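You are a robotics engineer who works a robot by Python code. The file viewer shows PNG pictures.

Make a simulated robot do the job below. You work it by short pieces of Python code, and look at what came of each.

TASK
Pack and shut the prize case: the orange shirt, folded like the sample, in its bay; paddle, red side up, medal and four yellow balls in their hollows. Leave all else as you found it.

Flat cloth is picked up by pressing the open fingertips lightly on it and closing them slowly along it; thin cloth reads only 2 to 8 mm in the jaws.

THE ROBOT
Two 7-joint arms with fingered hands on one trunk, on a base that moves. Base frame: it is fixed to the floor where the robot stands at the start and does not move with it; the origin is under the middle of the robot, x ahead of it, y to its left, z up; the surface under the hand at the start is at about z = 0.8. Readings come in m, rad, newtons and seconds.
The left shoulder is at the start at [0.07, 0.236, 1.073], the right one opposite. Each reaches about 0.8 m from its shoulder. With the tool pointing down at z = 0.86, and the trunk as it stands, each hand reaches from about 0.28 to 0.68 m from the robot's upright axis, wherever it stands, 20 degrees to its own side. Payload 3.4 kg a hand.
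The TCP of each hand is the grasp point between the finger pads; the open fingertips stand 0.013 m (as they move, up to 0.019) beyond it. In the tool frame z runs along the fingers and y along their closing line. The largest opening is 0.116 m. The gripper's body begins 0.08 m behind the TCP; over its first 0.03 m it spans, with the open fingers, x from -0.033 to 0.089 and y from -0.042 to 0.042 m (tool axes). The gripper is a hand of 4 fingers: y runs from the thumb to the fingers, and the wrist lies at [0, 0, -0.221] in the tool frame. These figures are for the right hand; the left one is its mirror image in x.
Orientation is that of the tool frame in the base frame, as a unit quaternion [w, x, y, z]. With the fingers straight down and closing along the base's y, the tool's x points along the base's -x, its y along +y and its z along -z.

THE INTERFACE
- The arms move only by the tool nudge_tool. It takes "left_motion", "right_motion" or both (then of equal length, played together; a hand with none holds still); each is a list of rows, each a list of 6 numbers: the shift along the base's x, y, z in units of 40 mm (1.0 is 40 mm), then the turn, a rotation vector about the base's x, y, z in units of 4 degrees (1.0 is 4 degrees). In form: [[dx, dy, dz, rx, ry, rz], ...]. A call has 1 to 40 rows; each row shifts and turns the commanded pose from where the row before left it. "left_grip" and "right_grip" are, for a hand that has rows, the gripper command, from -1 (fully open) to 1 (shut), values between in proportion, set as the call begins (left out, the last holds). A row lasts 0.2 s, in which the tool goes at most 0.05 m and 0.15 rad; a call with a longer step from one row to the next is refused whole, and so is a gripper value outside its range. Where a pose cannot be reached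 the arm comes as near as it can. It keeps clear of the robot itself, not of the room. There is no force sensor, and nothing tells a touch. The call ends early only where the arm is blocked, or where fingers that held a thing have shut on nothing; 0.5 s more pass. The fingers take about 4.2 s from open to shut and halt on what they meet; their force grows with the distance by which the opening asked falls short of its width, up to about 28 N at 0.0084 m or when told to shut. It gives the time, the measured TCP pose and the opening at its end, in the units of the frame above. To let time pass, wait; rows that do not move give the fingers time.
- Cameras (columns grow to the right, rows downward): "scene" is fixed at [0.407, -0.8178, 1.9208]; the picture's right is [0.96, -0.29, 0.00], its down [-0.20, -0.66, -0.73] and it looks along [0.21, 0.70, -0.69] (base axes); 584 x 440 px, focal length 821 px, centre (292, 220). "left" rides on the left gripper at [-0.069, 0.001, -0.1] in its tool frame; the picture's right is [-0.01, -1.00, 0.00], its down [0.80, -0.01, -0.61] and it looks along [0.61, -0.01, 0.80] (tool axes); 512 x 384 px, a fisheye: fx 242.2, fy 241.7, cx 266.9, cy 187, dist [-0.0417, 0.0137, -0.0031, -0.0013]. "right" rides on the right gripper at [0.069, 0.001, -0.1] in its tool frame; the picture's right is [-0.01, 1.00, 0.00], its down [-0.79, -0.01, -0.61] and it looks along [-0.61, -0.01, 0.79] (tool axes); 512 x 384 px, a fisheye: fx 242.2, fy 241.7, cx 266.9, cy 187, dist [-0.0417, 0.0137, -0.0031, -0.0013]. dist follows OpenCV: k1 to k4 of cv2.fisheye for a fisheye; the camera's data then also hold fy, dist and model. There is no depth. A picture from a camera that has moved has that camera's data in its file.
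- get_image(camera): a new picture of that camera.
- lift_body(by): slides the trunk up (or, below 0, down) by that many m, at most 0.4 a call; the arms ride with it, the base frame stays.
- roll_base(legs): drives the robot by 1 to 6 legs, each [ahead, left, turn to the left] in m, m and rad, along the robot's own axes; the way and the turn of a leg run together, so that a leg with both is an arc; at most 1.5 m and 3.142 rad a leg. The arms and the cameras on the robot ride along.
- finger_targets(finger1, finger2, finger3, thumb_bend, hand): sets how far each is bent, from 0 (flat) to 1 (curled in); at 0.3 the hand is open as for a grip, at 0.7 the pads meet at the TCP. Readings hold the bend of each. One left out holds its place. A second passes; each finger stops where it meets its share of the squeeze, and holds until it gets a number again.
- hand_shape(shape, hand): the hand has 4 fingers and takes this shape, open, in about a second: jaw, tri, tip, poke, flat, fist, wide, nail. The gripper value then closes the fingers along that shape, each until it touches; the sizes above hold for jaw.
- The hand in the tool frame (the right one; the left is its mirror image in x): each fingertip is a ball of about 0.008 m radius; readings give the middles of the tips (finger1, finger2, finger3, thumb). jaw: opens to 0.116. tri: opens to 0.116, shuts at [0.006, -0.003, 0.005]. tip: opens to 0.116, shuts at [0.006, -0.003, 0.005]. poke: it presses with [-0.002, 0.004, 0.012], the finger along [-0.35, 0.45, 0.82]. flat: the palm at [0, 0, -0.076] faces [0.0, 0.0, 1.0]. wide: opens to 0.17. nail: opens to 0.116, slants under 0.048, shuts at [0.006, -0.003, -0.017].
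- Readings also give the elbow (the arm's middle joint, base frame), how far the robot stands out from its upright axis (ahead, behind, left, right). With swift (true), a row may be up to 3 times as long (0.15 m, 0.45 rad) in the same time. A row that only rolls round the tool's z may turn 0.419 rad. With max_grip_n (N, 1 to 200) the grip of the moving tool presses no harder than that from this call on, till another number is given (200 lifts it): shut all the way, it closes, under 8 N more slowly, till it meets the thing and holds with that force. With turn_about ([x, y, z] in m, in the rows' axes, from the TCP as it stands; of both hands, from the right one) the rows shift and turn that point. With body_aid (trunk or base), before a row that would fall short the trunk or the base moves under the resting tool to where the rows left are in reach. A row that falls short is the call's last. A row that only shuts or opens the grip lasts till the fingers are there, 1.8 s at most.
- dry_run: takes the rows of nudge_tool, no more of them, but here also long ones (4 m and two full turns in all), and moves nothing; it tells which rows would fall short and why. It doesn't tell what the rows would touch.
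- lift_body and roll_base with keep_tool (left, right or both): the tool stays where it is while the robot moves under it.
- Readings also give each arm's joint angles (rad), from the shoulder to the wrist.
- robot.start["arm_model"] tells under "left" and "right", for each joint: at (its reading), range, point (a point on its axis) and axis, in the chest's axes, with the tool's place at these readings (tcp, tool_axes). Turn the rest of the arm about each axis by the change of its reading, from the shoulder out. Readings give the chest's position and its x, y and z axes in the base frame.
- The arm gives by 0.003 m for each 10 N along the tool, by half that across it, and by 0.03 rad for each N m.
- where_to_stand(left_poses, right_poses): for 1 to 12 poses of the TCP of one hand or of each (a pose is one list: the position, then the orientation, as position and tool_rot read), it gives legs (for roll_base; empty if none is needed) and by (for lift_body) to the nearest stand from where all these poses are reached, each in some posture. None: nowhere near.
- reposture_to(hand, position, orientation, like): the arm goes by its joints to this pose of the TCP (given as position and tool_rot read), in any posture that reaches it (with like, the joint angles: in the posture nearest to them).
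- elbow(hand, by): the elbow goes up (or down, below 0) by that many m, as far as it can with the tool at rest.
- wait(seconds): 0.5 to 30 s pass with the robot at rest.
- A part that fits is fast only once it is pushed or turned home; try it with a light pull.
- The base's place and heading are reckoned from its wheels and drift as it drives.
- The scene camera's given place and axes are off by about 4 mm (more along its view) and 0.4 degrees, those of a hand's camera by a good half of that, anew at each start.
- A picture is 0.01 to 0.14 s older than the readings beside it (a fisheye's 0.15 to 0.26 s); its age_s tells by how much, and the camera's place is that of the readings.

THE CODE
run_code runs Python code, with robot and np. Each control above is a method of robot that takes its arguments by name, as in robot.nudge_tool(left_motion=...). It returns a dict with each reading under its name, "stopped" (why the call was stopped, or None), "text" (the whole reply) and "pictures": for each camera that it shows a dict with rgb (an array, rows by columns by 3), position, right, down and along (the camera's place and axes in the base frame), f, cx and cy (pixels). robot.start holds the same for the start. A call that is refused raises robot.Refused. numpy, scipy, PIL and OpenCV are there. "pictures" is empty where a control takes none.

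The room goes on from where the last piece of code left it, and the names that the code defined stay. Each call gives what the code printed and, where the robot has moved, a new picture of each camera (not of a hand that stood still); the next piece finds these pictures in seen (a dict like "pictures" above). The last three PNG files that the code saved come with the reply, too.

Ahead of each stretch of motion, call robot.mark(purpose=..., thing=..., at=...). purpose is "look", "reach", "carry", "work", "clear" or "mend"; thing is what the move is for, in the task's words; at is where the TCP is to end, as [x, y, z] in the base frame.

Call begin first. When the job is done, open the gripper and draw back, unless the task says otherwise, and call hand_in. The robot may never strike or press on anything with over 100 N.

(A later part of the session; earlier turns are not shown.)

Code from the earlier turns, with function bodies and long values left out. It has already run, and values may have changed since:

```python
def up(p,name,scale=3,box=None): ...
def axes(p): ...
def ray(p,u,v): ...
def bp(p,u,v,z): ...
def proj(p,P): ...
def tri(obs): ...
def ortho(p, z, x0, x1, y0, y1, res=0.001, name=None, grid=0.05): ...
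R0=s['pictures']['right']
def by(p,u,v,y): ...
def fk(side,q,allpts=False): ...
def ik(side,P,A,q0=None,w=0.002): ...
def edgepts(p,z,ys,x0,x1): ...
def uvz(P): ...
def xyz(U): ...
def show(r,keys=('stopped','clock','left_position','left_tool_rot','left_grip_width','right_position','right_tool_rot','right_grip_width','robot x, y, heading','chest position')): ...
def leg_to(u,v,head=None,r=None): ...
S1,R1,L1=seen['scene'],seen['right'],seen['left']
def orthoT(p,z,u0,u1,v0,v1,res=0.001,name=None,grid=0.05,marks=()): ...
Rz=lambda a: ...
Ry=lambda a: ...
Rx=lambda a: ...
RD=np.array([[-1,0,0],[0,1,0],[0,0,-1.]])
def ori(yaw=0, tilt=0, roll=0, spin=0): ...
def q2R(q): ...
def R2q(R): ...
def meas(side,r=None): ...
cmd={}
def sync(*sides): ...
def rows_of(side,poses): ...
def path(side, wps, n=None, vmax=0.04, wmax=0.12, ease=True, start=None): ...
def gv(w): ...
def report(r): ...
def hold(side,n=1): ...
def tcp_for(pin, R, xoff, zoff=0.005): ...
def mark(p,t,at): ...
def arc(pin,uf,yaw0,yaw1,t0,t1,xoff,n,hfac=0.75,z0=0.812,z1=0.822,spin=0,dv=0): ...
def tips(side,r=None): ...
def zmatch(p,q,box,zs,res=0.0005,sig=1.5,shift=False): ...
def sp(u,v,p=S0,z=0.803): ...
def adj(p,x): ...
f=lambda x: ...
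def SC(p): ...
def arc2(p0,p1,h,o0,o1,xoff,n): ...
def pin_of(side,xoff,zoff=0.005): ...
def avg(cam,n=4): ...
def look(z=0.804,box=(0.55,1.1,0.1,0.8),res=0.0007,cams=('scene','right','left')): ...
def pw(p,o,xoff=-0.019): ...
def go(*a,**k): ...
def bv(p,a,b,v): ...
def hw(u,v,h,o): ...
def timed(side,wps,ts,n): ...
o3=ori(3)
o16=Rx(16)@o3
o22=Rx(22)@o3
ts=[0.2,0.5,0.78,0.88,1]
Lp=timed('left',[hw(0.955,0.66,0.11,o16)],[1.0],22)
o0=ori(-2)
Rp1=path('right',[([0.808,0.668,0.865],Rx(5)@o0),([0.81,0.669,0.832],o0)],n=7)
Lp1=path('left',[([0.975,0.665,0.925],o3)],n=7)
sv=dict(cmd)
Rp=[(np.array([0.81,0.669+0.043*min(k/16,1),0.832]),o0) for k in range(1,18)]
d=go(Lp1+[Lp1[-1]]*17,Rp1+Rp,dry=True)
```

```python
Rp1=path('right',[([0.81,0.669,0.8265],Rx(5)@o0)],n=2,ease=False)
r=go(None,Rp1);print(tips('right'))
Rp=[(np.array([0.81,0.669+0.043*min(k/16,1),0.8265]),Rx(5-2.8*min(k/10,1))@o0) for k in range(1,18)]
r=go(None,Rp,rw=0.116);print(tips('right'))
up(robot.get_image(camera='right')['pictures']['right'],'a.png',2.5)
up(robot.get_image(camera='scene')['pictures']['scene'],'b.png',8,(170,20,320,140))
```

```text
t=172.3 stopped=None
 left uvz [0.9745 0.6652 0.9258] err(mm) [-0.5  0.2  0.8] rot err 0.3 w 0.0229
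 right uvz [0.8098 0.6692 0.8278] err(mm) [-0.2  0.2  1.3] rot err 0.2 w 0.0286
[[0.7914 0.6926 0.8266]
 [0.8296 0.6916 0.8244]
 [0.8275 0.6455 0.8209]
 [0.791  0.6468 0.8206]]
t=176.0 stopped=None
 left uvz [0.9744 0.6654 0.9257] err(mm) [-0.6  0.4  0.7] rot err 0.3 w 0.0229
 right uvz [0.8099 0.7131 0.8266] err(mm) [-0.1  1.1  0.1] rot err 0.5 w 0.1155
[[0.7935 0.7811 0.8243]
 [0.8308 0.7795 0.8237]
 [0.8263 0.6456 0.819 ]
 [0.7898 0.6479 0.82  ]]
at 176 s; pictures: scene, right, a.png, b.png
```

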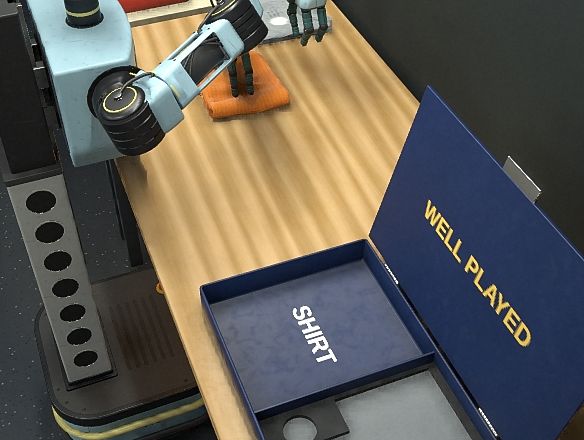

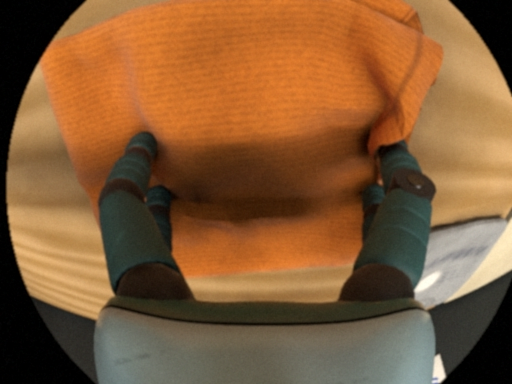

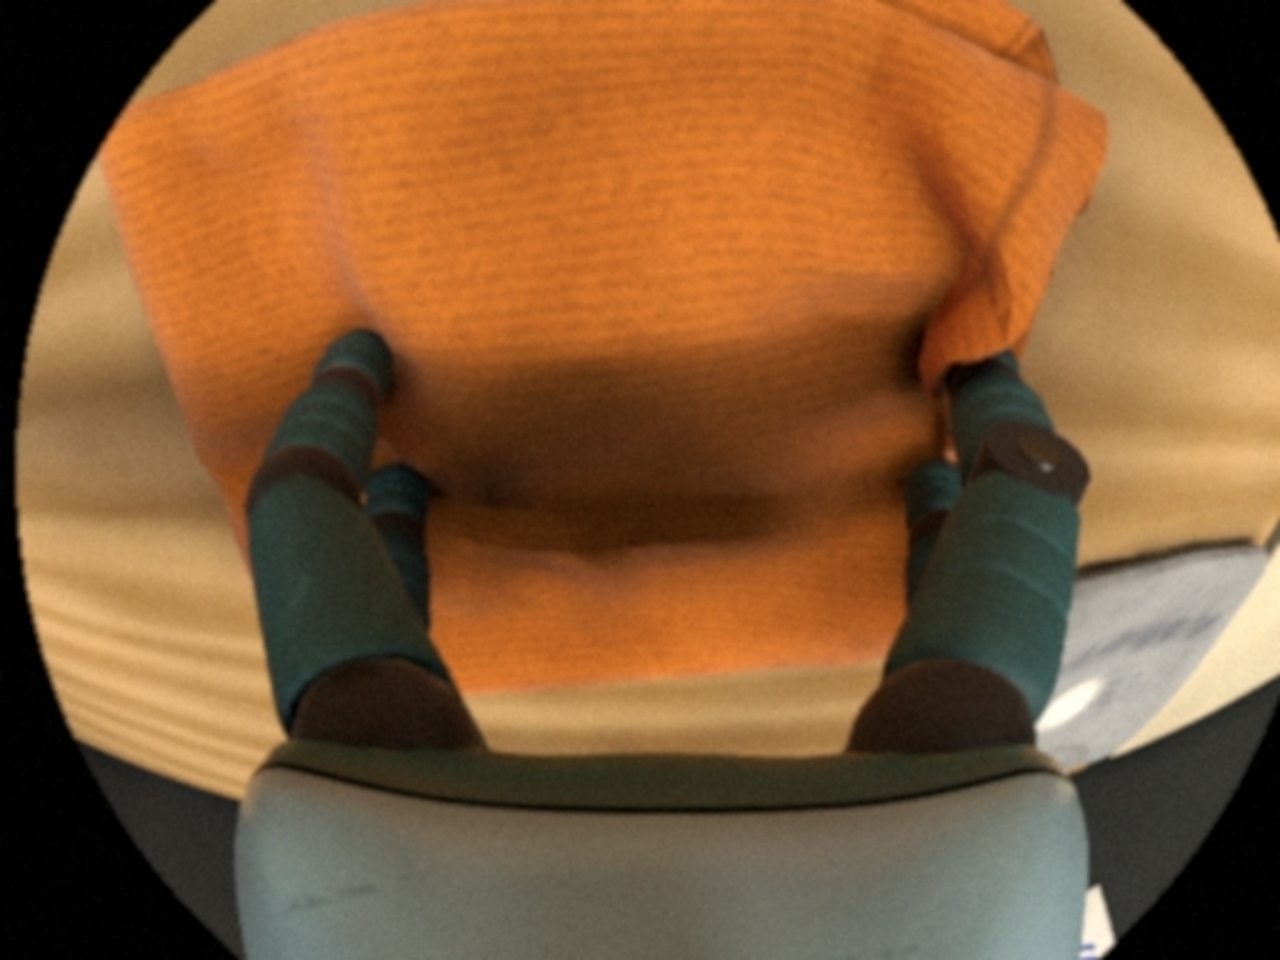

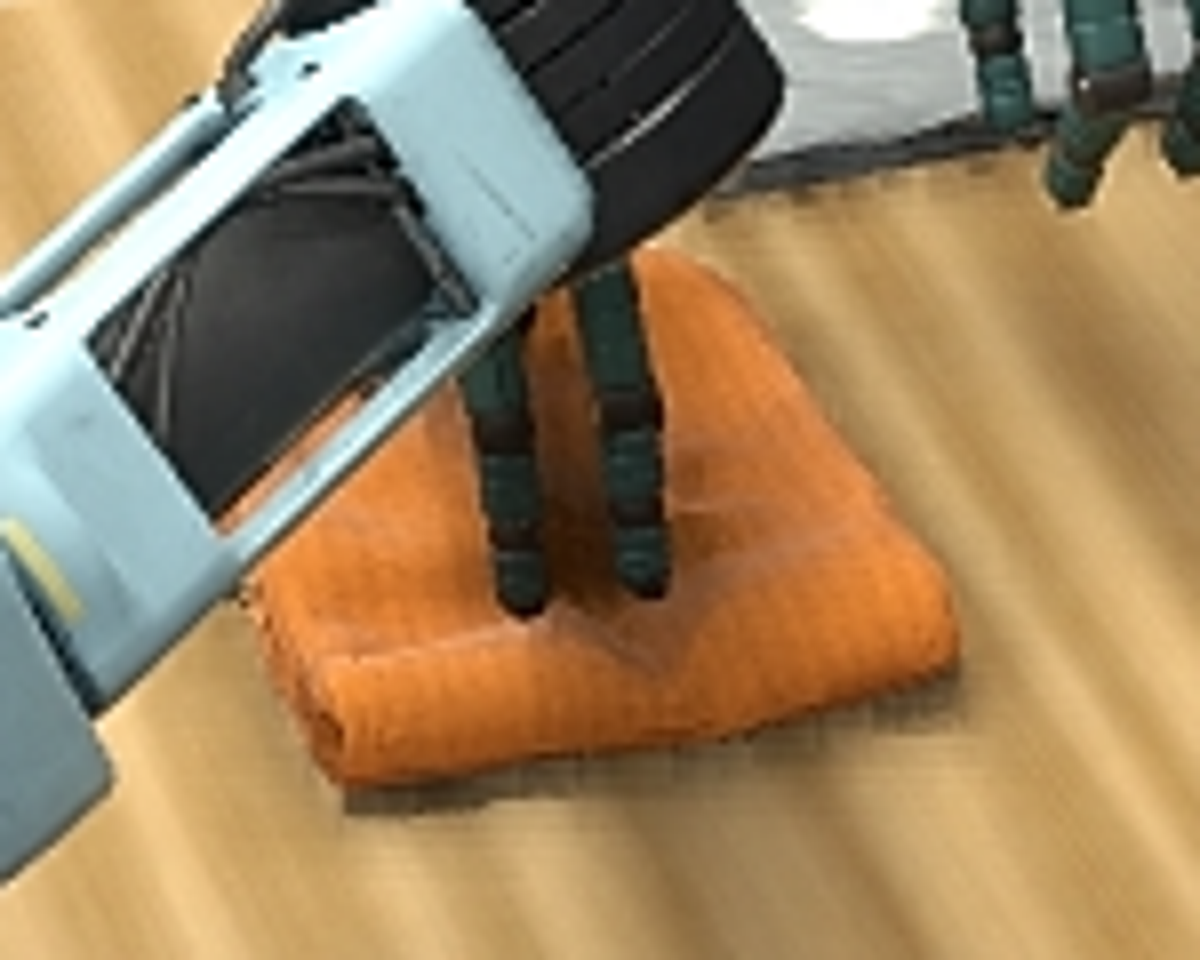

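```python
Rp=path('right',[([0.81,0.716,0.838],Rx(5)@o0),([0.81,0.722,0.865],Rx(8)@o0),([0.80,0.70,0.91],Rx(8)@o0)],n=8)
r=go(None,Rp)
look(z=0.82,box=(0.64,0.98,0.5,0.88),res=0.0004)
```

```text
t=178.4 stopped=None
 left uvz [0.9746 0.6655 0.9256] err(mm) [-0.4  0.5  0.6] rot err 0.3 w 0.0229
 right uvz [0.8005 0.7014 0.9101] err(mm) [0.5 1.4 0.1] rot err 0.1 w 0.1159
at 178 s; pictures: scene, right, a.png, b.png, c.png
```

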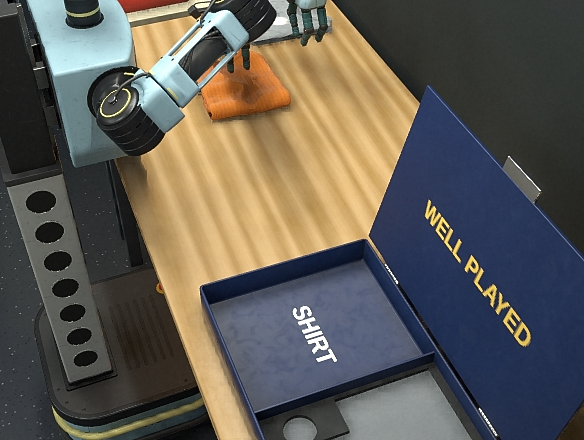

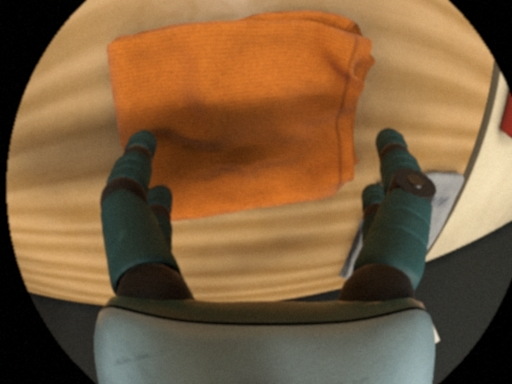

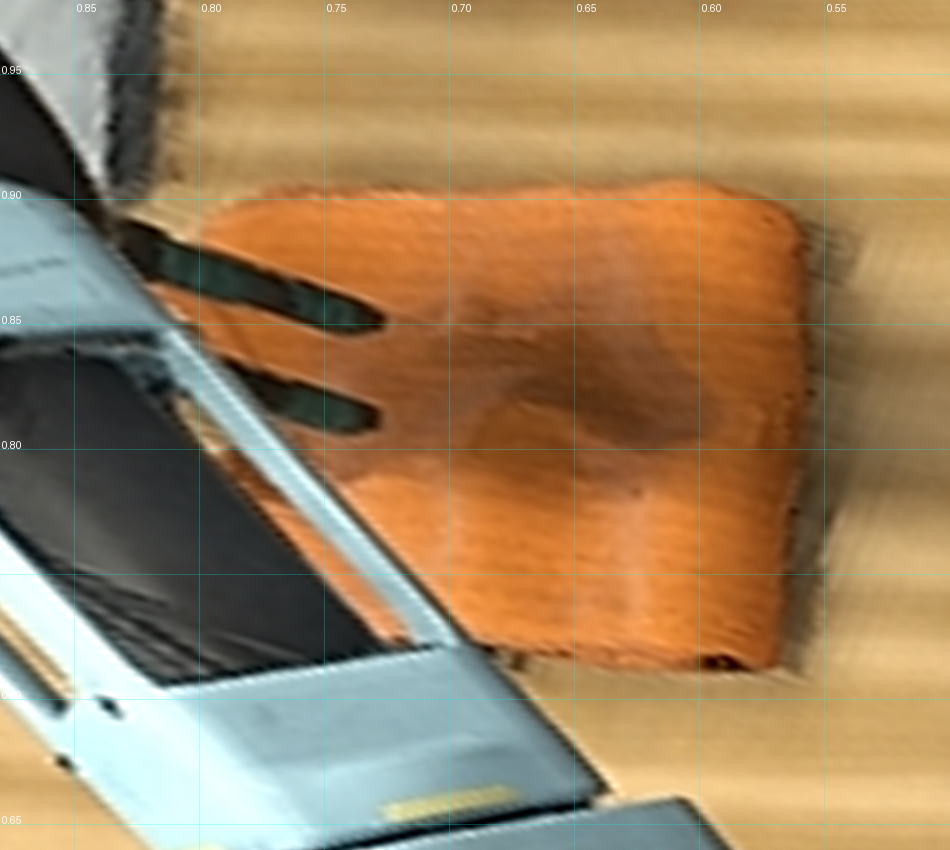

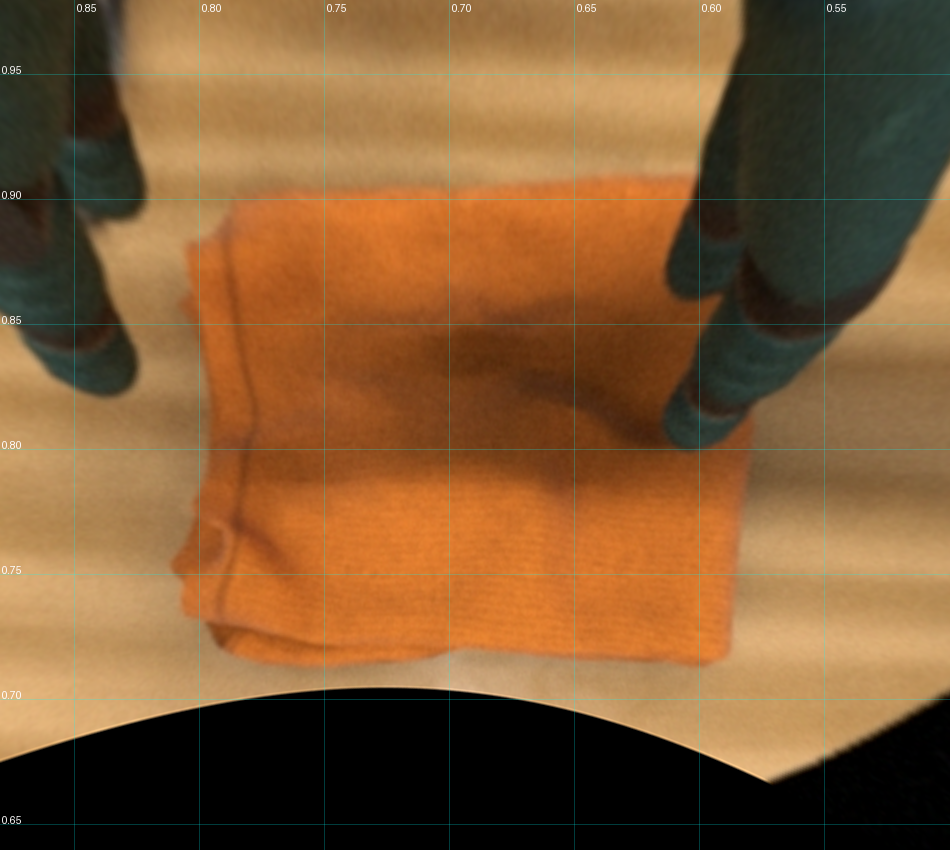

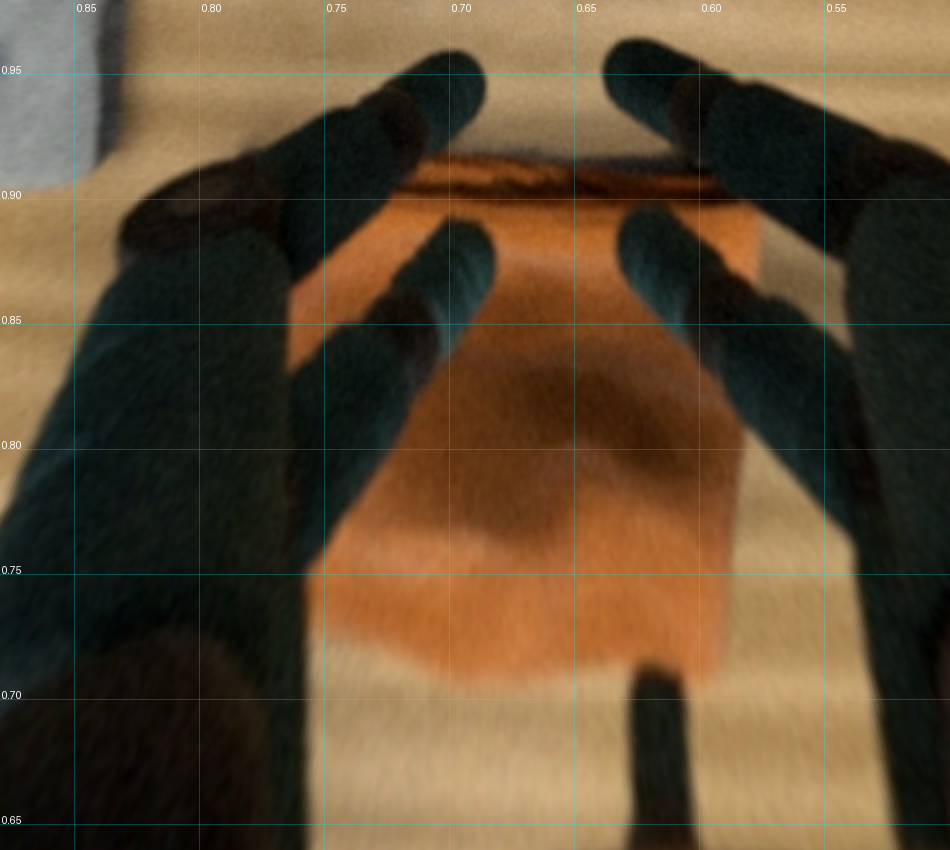

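```python
up(R1,'a.png',4,(0,0,260,300))
up(S1,'b.png',3.2,(180,70,584,440))
up(R0,'c.png',4.5,(90,60,450,330))
```

```text
at 178 s; pictures: a.png, b.png, c.png
```

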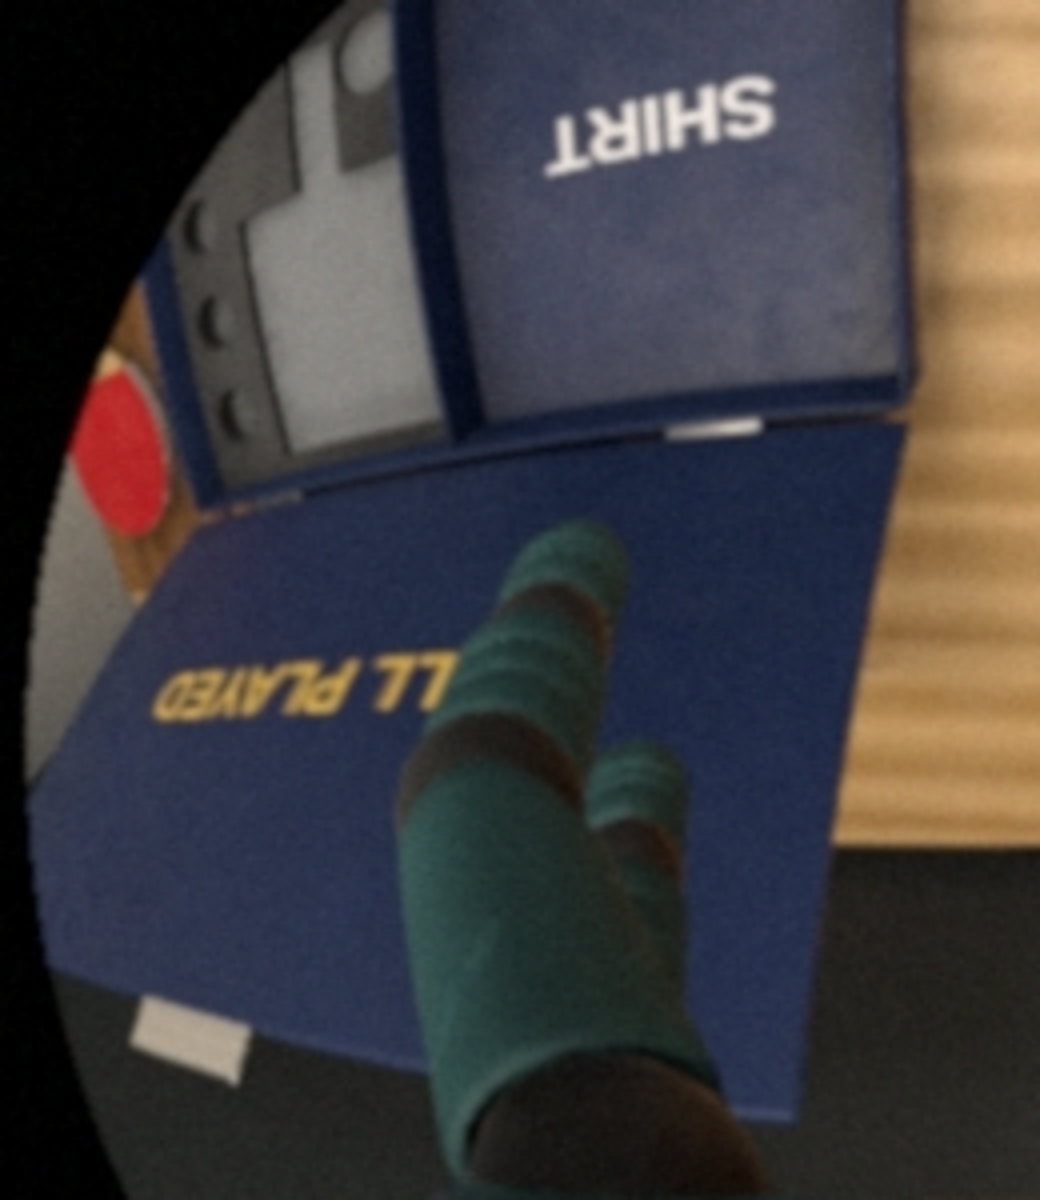

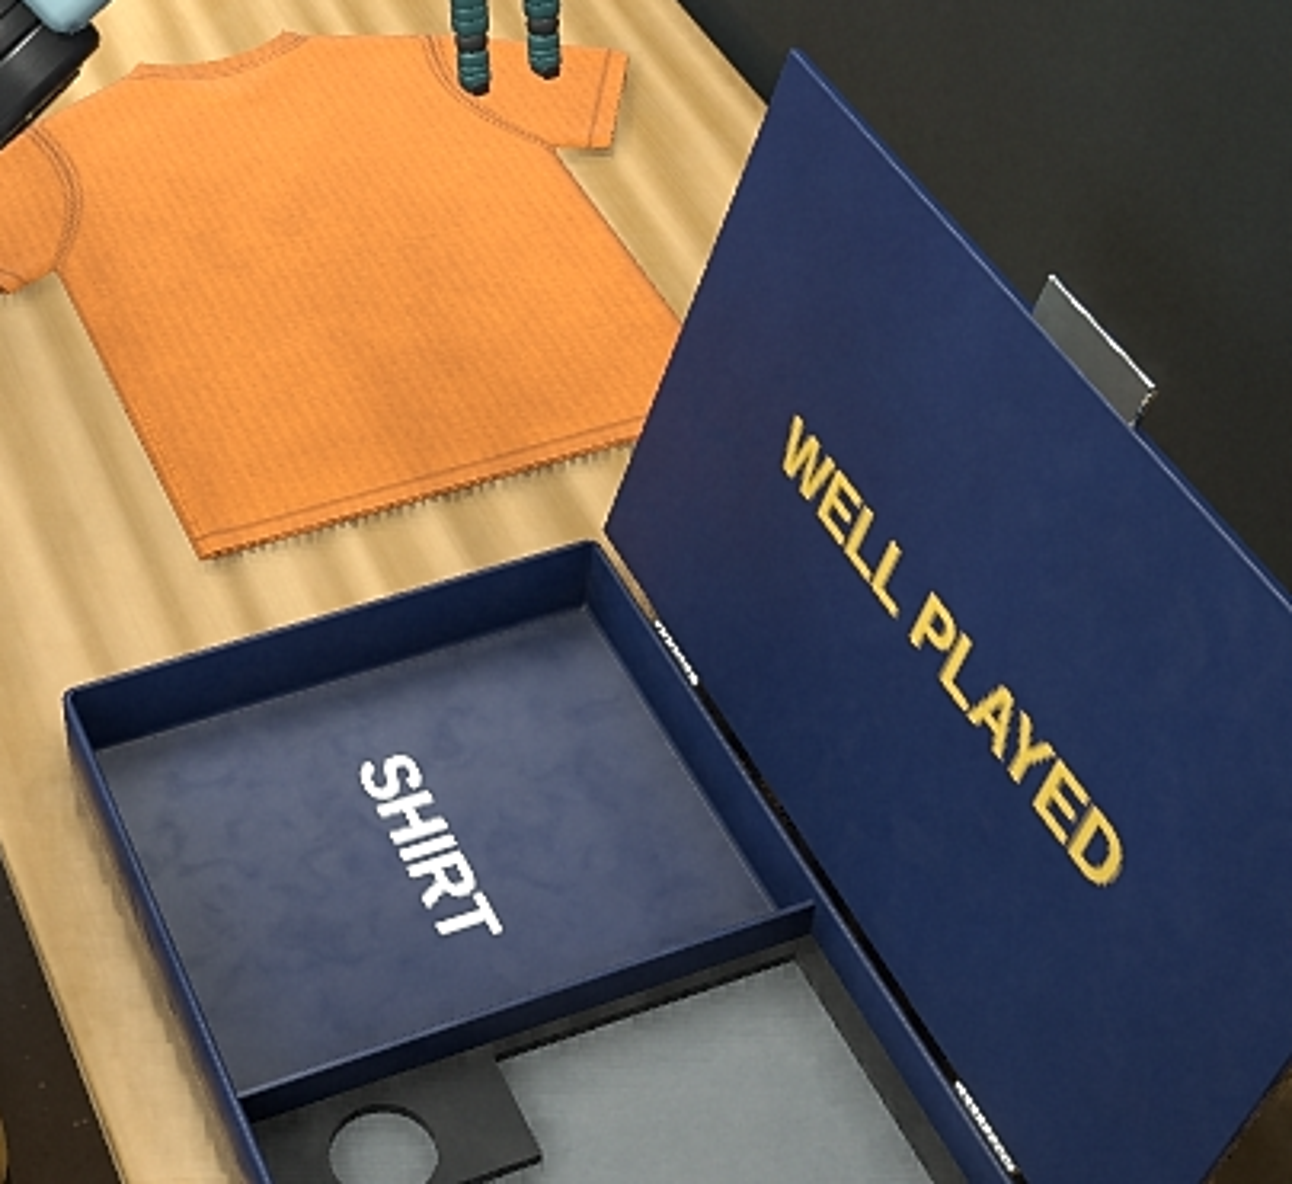

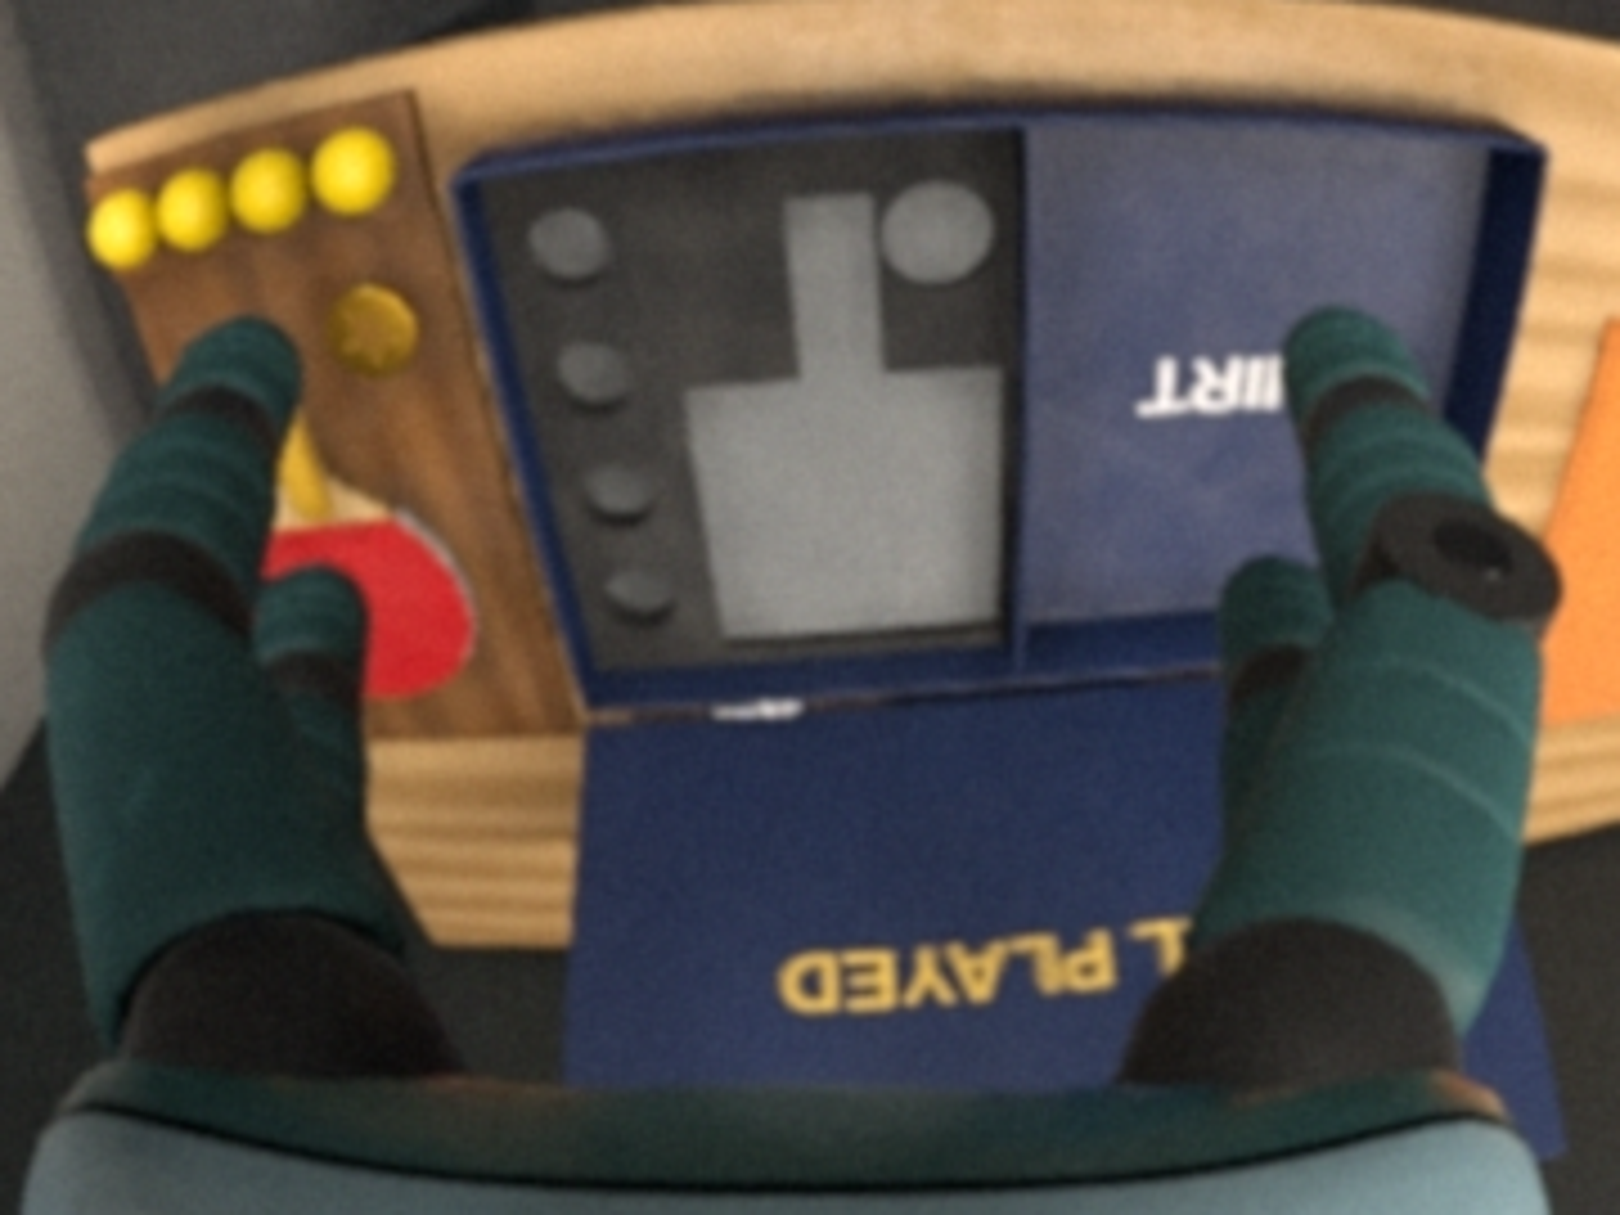

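```python
SS=SC(S1)
r1=lambda x,y:(R1,x/4,y/4); s1=lambda x,y:(SS,180+x/3.2,70+y/3.2); r0=lambda x,y:(R0,90+x/4.5,60+y/4.5)
F={'lid top left':[r1(797,1113),s1(794,50),r0(1565,1155)],
'lid bottom left':[r1(906,424),s1(605,528)],
'lid bottom right':[r1(200,525),r0(585,727)],
'tab left':[r1(238,1084),s1(1052,277)],'tab right':[r1(132,1045),s1(1155,387)],
'tab base left':[r1(252,1026),s1(1032,316)],
'rim far left':[r1(903,408),s1(598,543)],'rim near left':[s1(66,695),r0(1545,150)],
'rim far right':[r1(200,510),r0(585,708)],
'floor far left':[r1(897,375),s1(585,604)],
'divider top far':[r1(452,440),s1(811,903),r0(1020,665)],
'T corner':[r1(544,177),s1(502,933),r0(1138,416)],
'paddle hollow far left':[s1(795,958),r0(997,625)],
'paddle hollow far right':[r1(292,454),r0(725,637)],
'paddle hollow near right':[r1(247,225),r0(686,392)],
'neck L':[r1(339,172),s1(541,1160),r0(886,374)],
'medal hollow':[s1(384,1152),r0(937,232)],
'D':[r1(170,697),s1(1092,855),r0(812,985)]}
for k,o in F.items():
    X,e=tri(o);print(k,uvz(X),np.round(np.array(e)*1000,1))
```

```text
lid top left [0.9427 0.0836 1.1654] [2.2 1.6 3.3]
lid bottom left [0.8589 0.082  0.8598] [0.4 0.4]
lid bottom right [ 0.86   -0.436   0.8572] [1.7 1.7]
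tab left [ 0.9485 -0.1359  1.1858] [1.8 1.8]
tab right [ 0.9473 -0.2152  1.1869] [1.3 1.3]
tab base left [ 0.9422 -0.1359  1.1644] [1. 1.]
rim far left [0.8535 0.0796 0.8517] [0. 0.]
rim near left [0.5314 0.052  0.8872] [0.8 0.8]
rim far right [ 0.8499 -0.4346  0.8528] [0.9 0.9]
floor far left [0.8453 0.0712 0.8133] [1.4 1.4]
divider top far [ 0.8454 -0.1855  0.8459] [1.4 0.6 1. ]
T corner [ 0.7096 -0.1185  0.8066] [0.7 2.6 2.1]
paddle hollow far left [ 0.8346 -0.1967  0.8218] [1.7 1.7]
paddle hollow far right [ 0.8368 -0.3535  0.8156] [0.9 0.9]
paddle hollow near right [ 0.6735 -0.3508  0.8165] [0.7 0.7]
neck L [ 0.6675 -0.2539  0.822 ] [0.7 2.7 3.2]
medal hollow [ 0.598  -0.2248  0.8225] [0.2 0.2]
D [ 0.8949 -0.3102  1.0143] [2.1 3.6 1.8]
at 178 s; pictures: none, as the robot has not moved
```

```python
oP=Rz(-4.5)@Rx(6)@RD
mark('reach','orange shirt, folded end',[0.884,0.59,0.8175])
Rp=path('right',[([0.76,0.635,0.905],oP),([0.74,0.602,0.875],oP),([0.74,0.602,0.86],oP)],n=14)
Lp=path('left',[([0.93,0.625,0.905],oP),([0.886,0.590,0.875],oP),([0.886,0.590,0.86],oP)],n=14)
d=go(Lp+[([0.886,0.607,0.8175],oP)],Rp+[([0.74,0.619,0.8175],oP)],dry=True)
if 'every row is in reach' in d['text']:
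    r=go(Lp,Rp,lw=0.04,rw=0.04)
    mk=np.r_[tips('left'),tips('right')];print(mk)
    orthoT(robot.get_image(camera='left')['pictures']['left'],0.813,0.68,0.96,0.50,0.80,0.0004,'a.png',0.02,marks=mk)
    orthoT(robot.get_image(camera='right')['pictures']['right'],0.813,0.68,0.96,0.50,0.80,0.0004,'b.png',0.02,marks=mk);
```

```text
right hand would fall short: row 15 (row 15: the arm would meet the robot's body; short by 0.004 m and 0.0 rad; another posture of the arm reaches the last pose; with body_aid the robot looks for a place from which the rows are in reach)
left fingertips at the last pose, as now bent (base frame): [[0.85, 0.701, 0.815], [0.812, 0.7, 0.815], [0.812, 0.66, 0.81], [0.85, 0.661, 0.811]]
right fingertips at the last pose, as now bent (base frame): [[0.666, 0.747, 0.82], [0.704, 0.747, 0.82], [0.705, 0.616, 0.806], [0.667, 0.615, 0.806]]
at 178 s; pictures: scene
```

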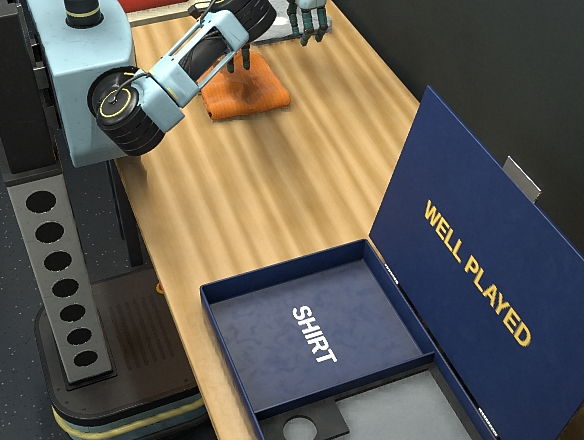

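```python
d=go(Lp+[([0.886,0.590,0.8175],oP)],Rp+[([0.74,0.602,0.8175],oP)],dry=True)
if 'every row is in reach' in d['text']:
    r=go(Lp,Rp,lw=0.04,rw=0.04)
    mk=np.r_[tips('left'),tips('right')];print(mk)
    orthoT(robot.get_image(camera='left')['pictures']['left'],0.813,0.68,0.96,0.50,0.80,0.0004,'a.png',0.02,marks=mk)
    orthoT(robot.get_image(camera='right')['pictures']['right'],0.813,0.68,0.96,0.50,0.80,0.0004,'b.png',0.02,marks=mk);
```

```text
every row is in reach
left fingertips at the last pose, as now bent (base frame): [[0.851, 0.684, 0.815], [0.813, 0.683, 0.815], [0.814, 0.643, 0.81], [0.852, 0.644, 0.811]]
right fingertips at the last pose, as now bent (base frame): [[0.667, 0.73, 0.82], [0.705, 0.73, 0.82], [0.706, 0.599, 0.806], [0.668, 0.598, 0.806]]
t=181.8 stopped=None
 left uvz [0.8851 0.5901 0.8605] err(mm) [-0.9  0.1  0.5] rot err 0.3 w 0.0383
 right uvz [0.7399 0.6025 0.8608] err(mm) [-0.1  0.5  0.8] rot err 0.4 w 0.0387
[[0.9056 0.6168 0.8588]
 [0.8686 0.6197 0.8581]
 [0.864  0.5644 0.8526]
 [0.9021 0.5612 0.8524]
 [0.7235 0.632  0.859 ]
 [0.7604 0.6299 0.8589]
 [0.7564 0.5736 0.8529]
 [0.7187 0.5771 0.8533]]
at 182 s; pictures: scene, right, left, a.png, b.png
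```

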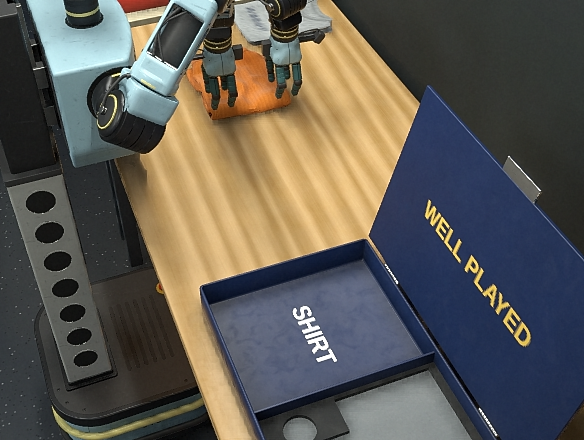

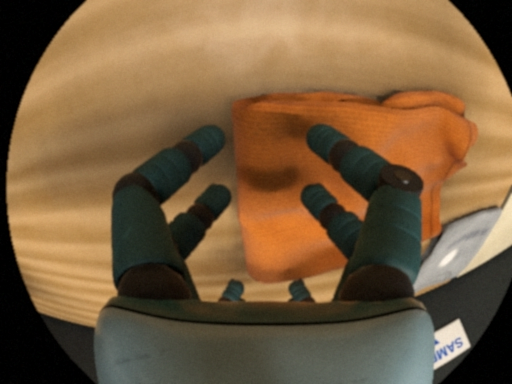

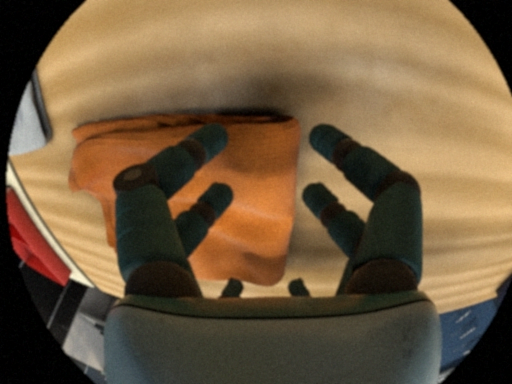

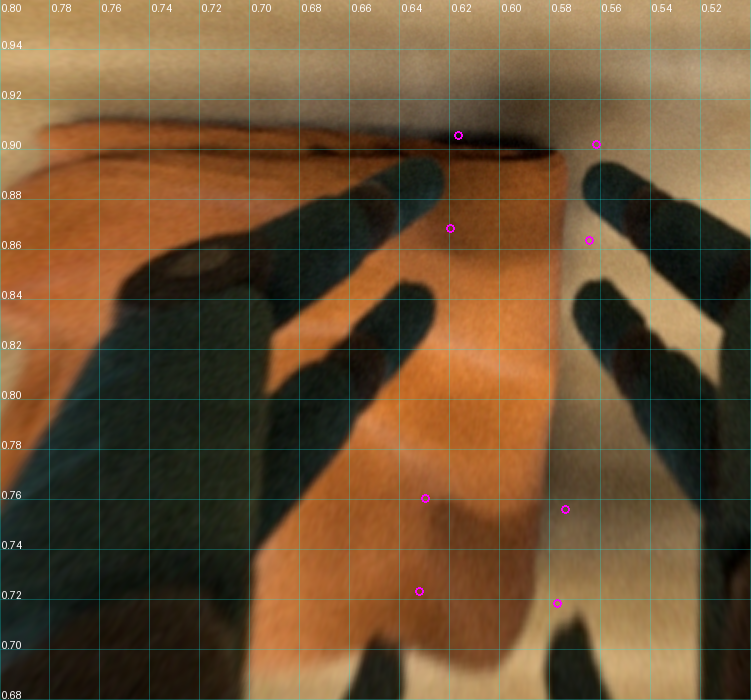

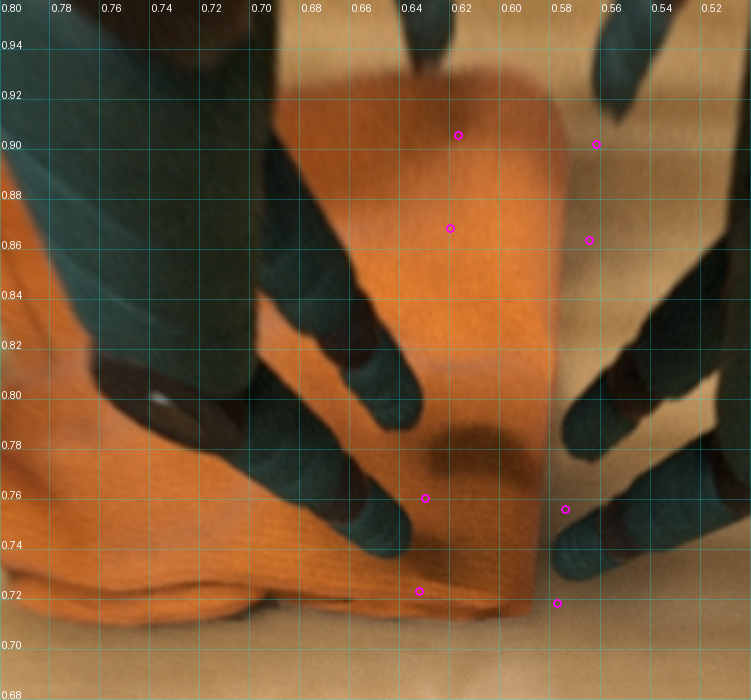

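```python
Lp=path('left',[([0.879,0.589,0.835],oP),([0.879,0.589,0.8165],oP)],n=6);Rp=path('right',[([0.742,0.601,0.835],oP),([0.742,0.601,0.8163],oP)],n=6)
d=go(Lp,Rp,dry=True)
if 'every row is in reach' in d['text']:
    r=go(Lp,Rp);print(tips('left'),tips('right'),sep='\n')
```

```text
every row is in reach
left fingertips at the last pose, as now bent (base frame): [[0.844, 0.69, 0.815], [0.806, 0.69, 0.815], [0.807, 0.634, 0.809], [0.845, 0.634, 0.809]]
right fingertips at the last pose, as now bent (base frame): [[0.67, 0.691, 0.815], [0.708, 0.691, 0.815], [0.708, 0.636, 0.809], [0.67, 0.635, 0.809]]
t=183.7 stopped=None
 left uvz [0.8779 0.5893 0.8184] err(mm) [-1.1  0.3  1.9] rot err 0.4 w 0.0385
 right uvz [0.7425 0.6021 0.8184] err(mm) [0.5 1.1 2.1] rot err 0.6 w 0.0389
[[0.8984 0.616  0.8168]
 [0.8614 0.6189 0.8161]
 [0.8568 0.5636 0.8105]
 [0.8949 0.5605 0.8102]]
[[0.7261 0.6316 0.8168]
 [0.7636 0.6276 0.8177]
 [0.759  0.5733 0.8104]
 [0.7213 0.5767 0.8107]]
at 184 s; pictures: scene, right, left
```

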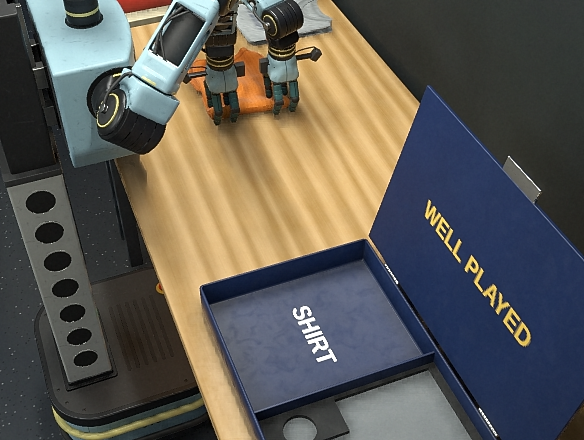

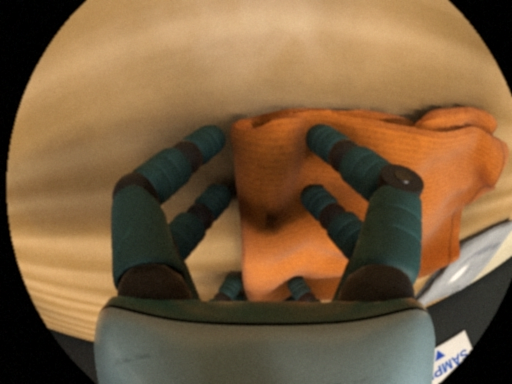

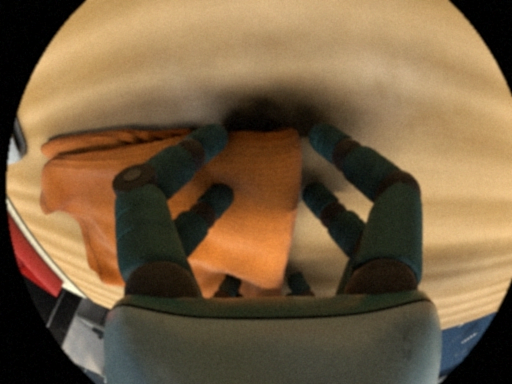

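```python
oP2=Rz(-4.5)@Rx(13)@RD
Lp=path('left',[([0.879,0.593,0.8165],oP2)],n=7,ease=False);Rp=path('right',[([0.742,0.605,0.8163],oP2)],n=7,ease=False)
r=go(Lp+[Lp[-1]]*2,Rp+[Rp[-1]]*2,lw=0,rw=0)
print(r['left_fingertips'],r['right_fingertips'])
up(robot.get_image(camera='right')['pictures']['right'],'a.png',3,(130,40,512,310));up(robot.get_image(camera='left')['pictures']['left'],'b.png',3,(20,40,410,310))
up(robot.get_image(camera='scene')['pictures']['scene'],'c.png',8,(180,30,330,150))
```

```text
t=186.4 stopped=None
 left uvz [0.8782 0.5931 0.8181] err(mm) [-0.8  0.1  1.6] rot err 0.5 w 0.0000
 right uvz [0.7427 0.6059 0.818 ] err(mm) [0.7 0.9 1.7] rot err 0.3 w 0.0011
[[-0.0194, 0.0075, 0.0057], [0.019, 0.0144, 0.0048], [0.0186, -0.0053, 0.0049], [-0.0181, -0.0012, 0.005]] [[0.0189, 0.0158, 0.0053], [-0.0186, 0.0193, 0.0046], [-0.0193, -0.0015, 0.0029], [0.0175, -0.0022, 0.0038]]
at 186 s; pictures: scene, right, left, a.png, b.png, c.png
```

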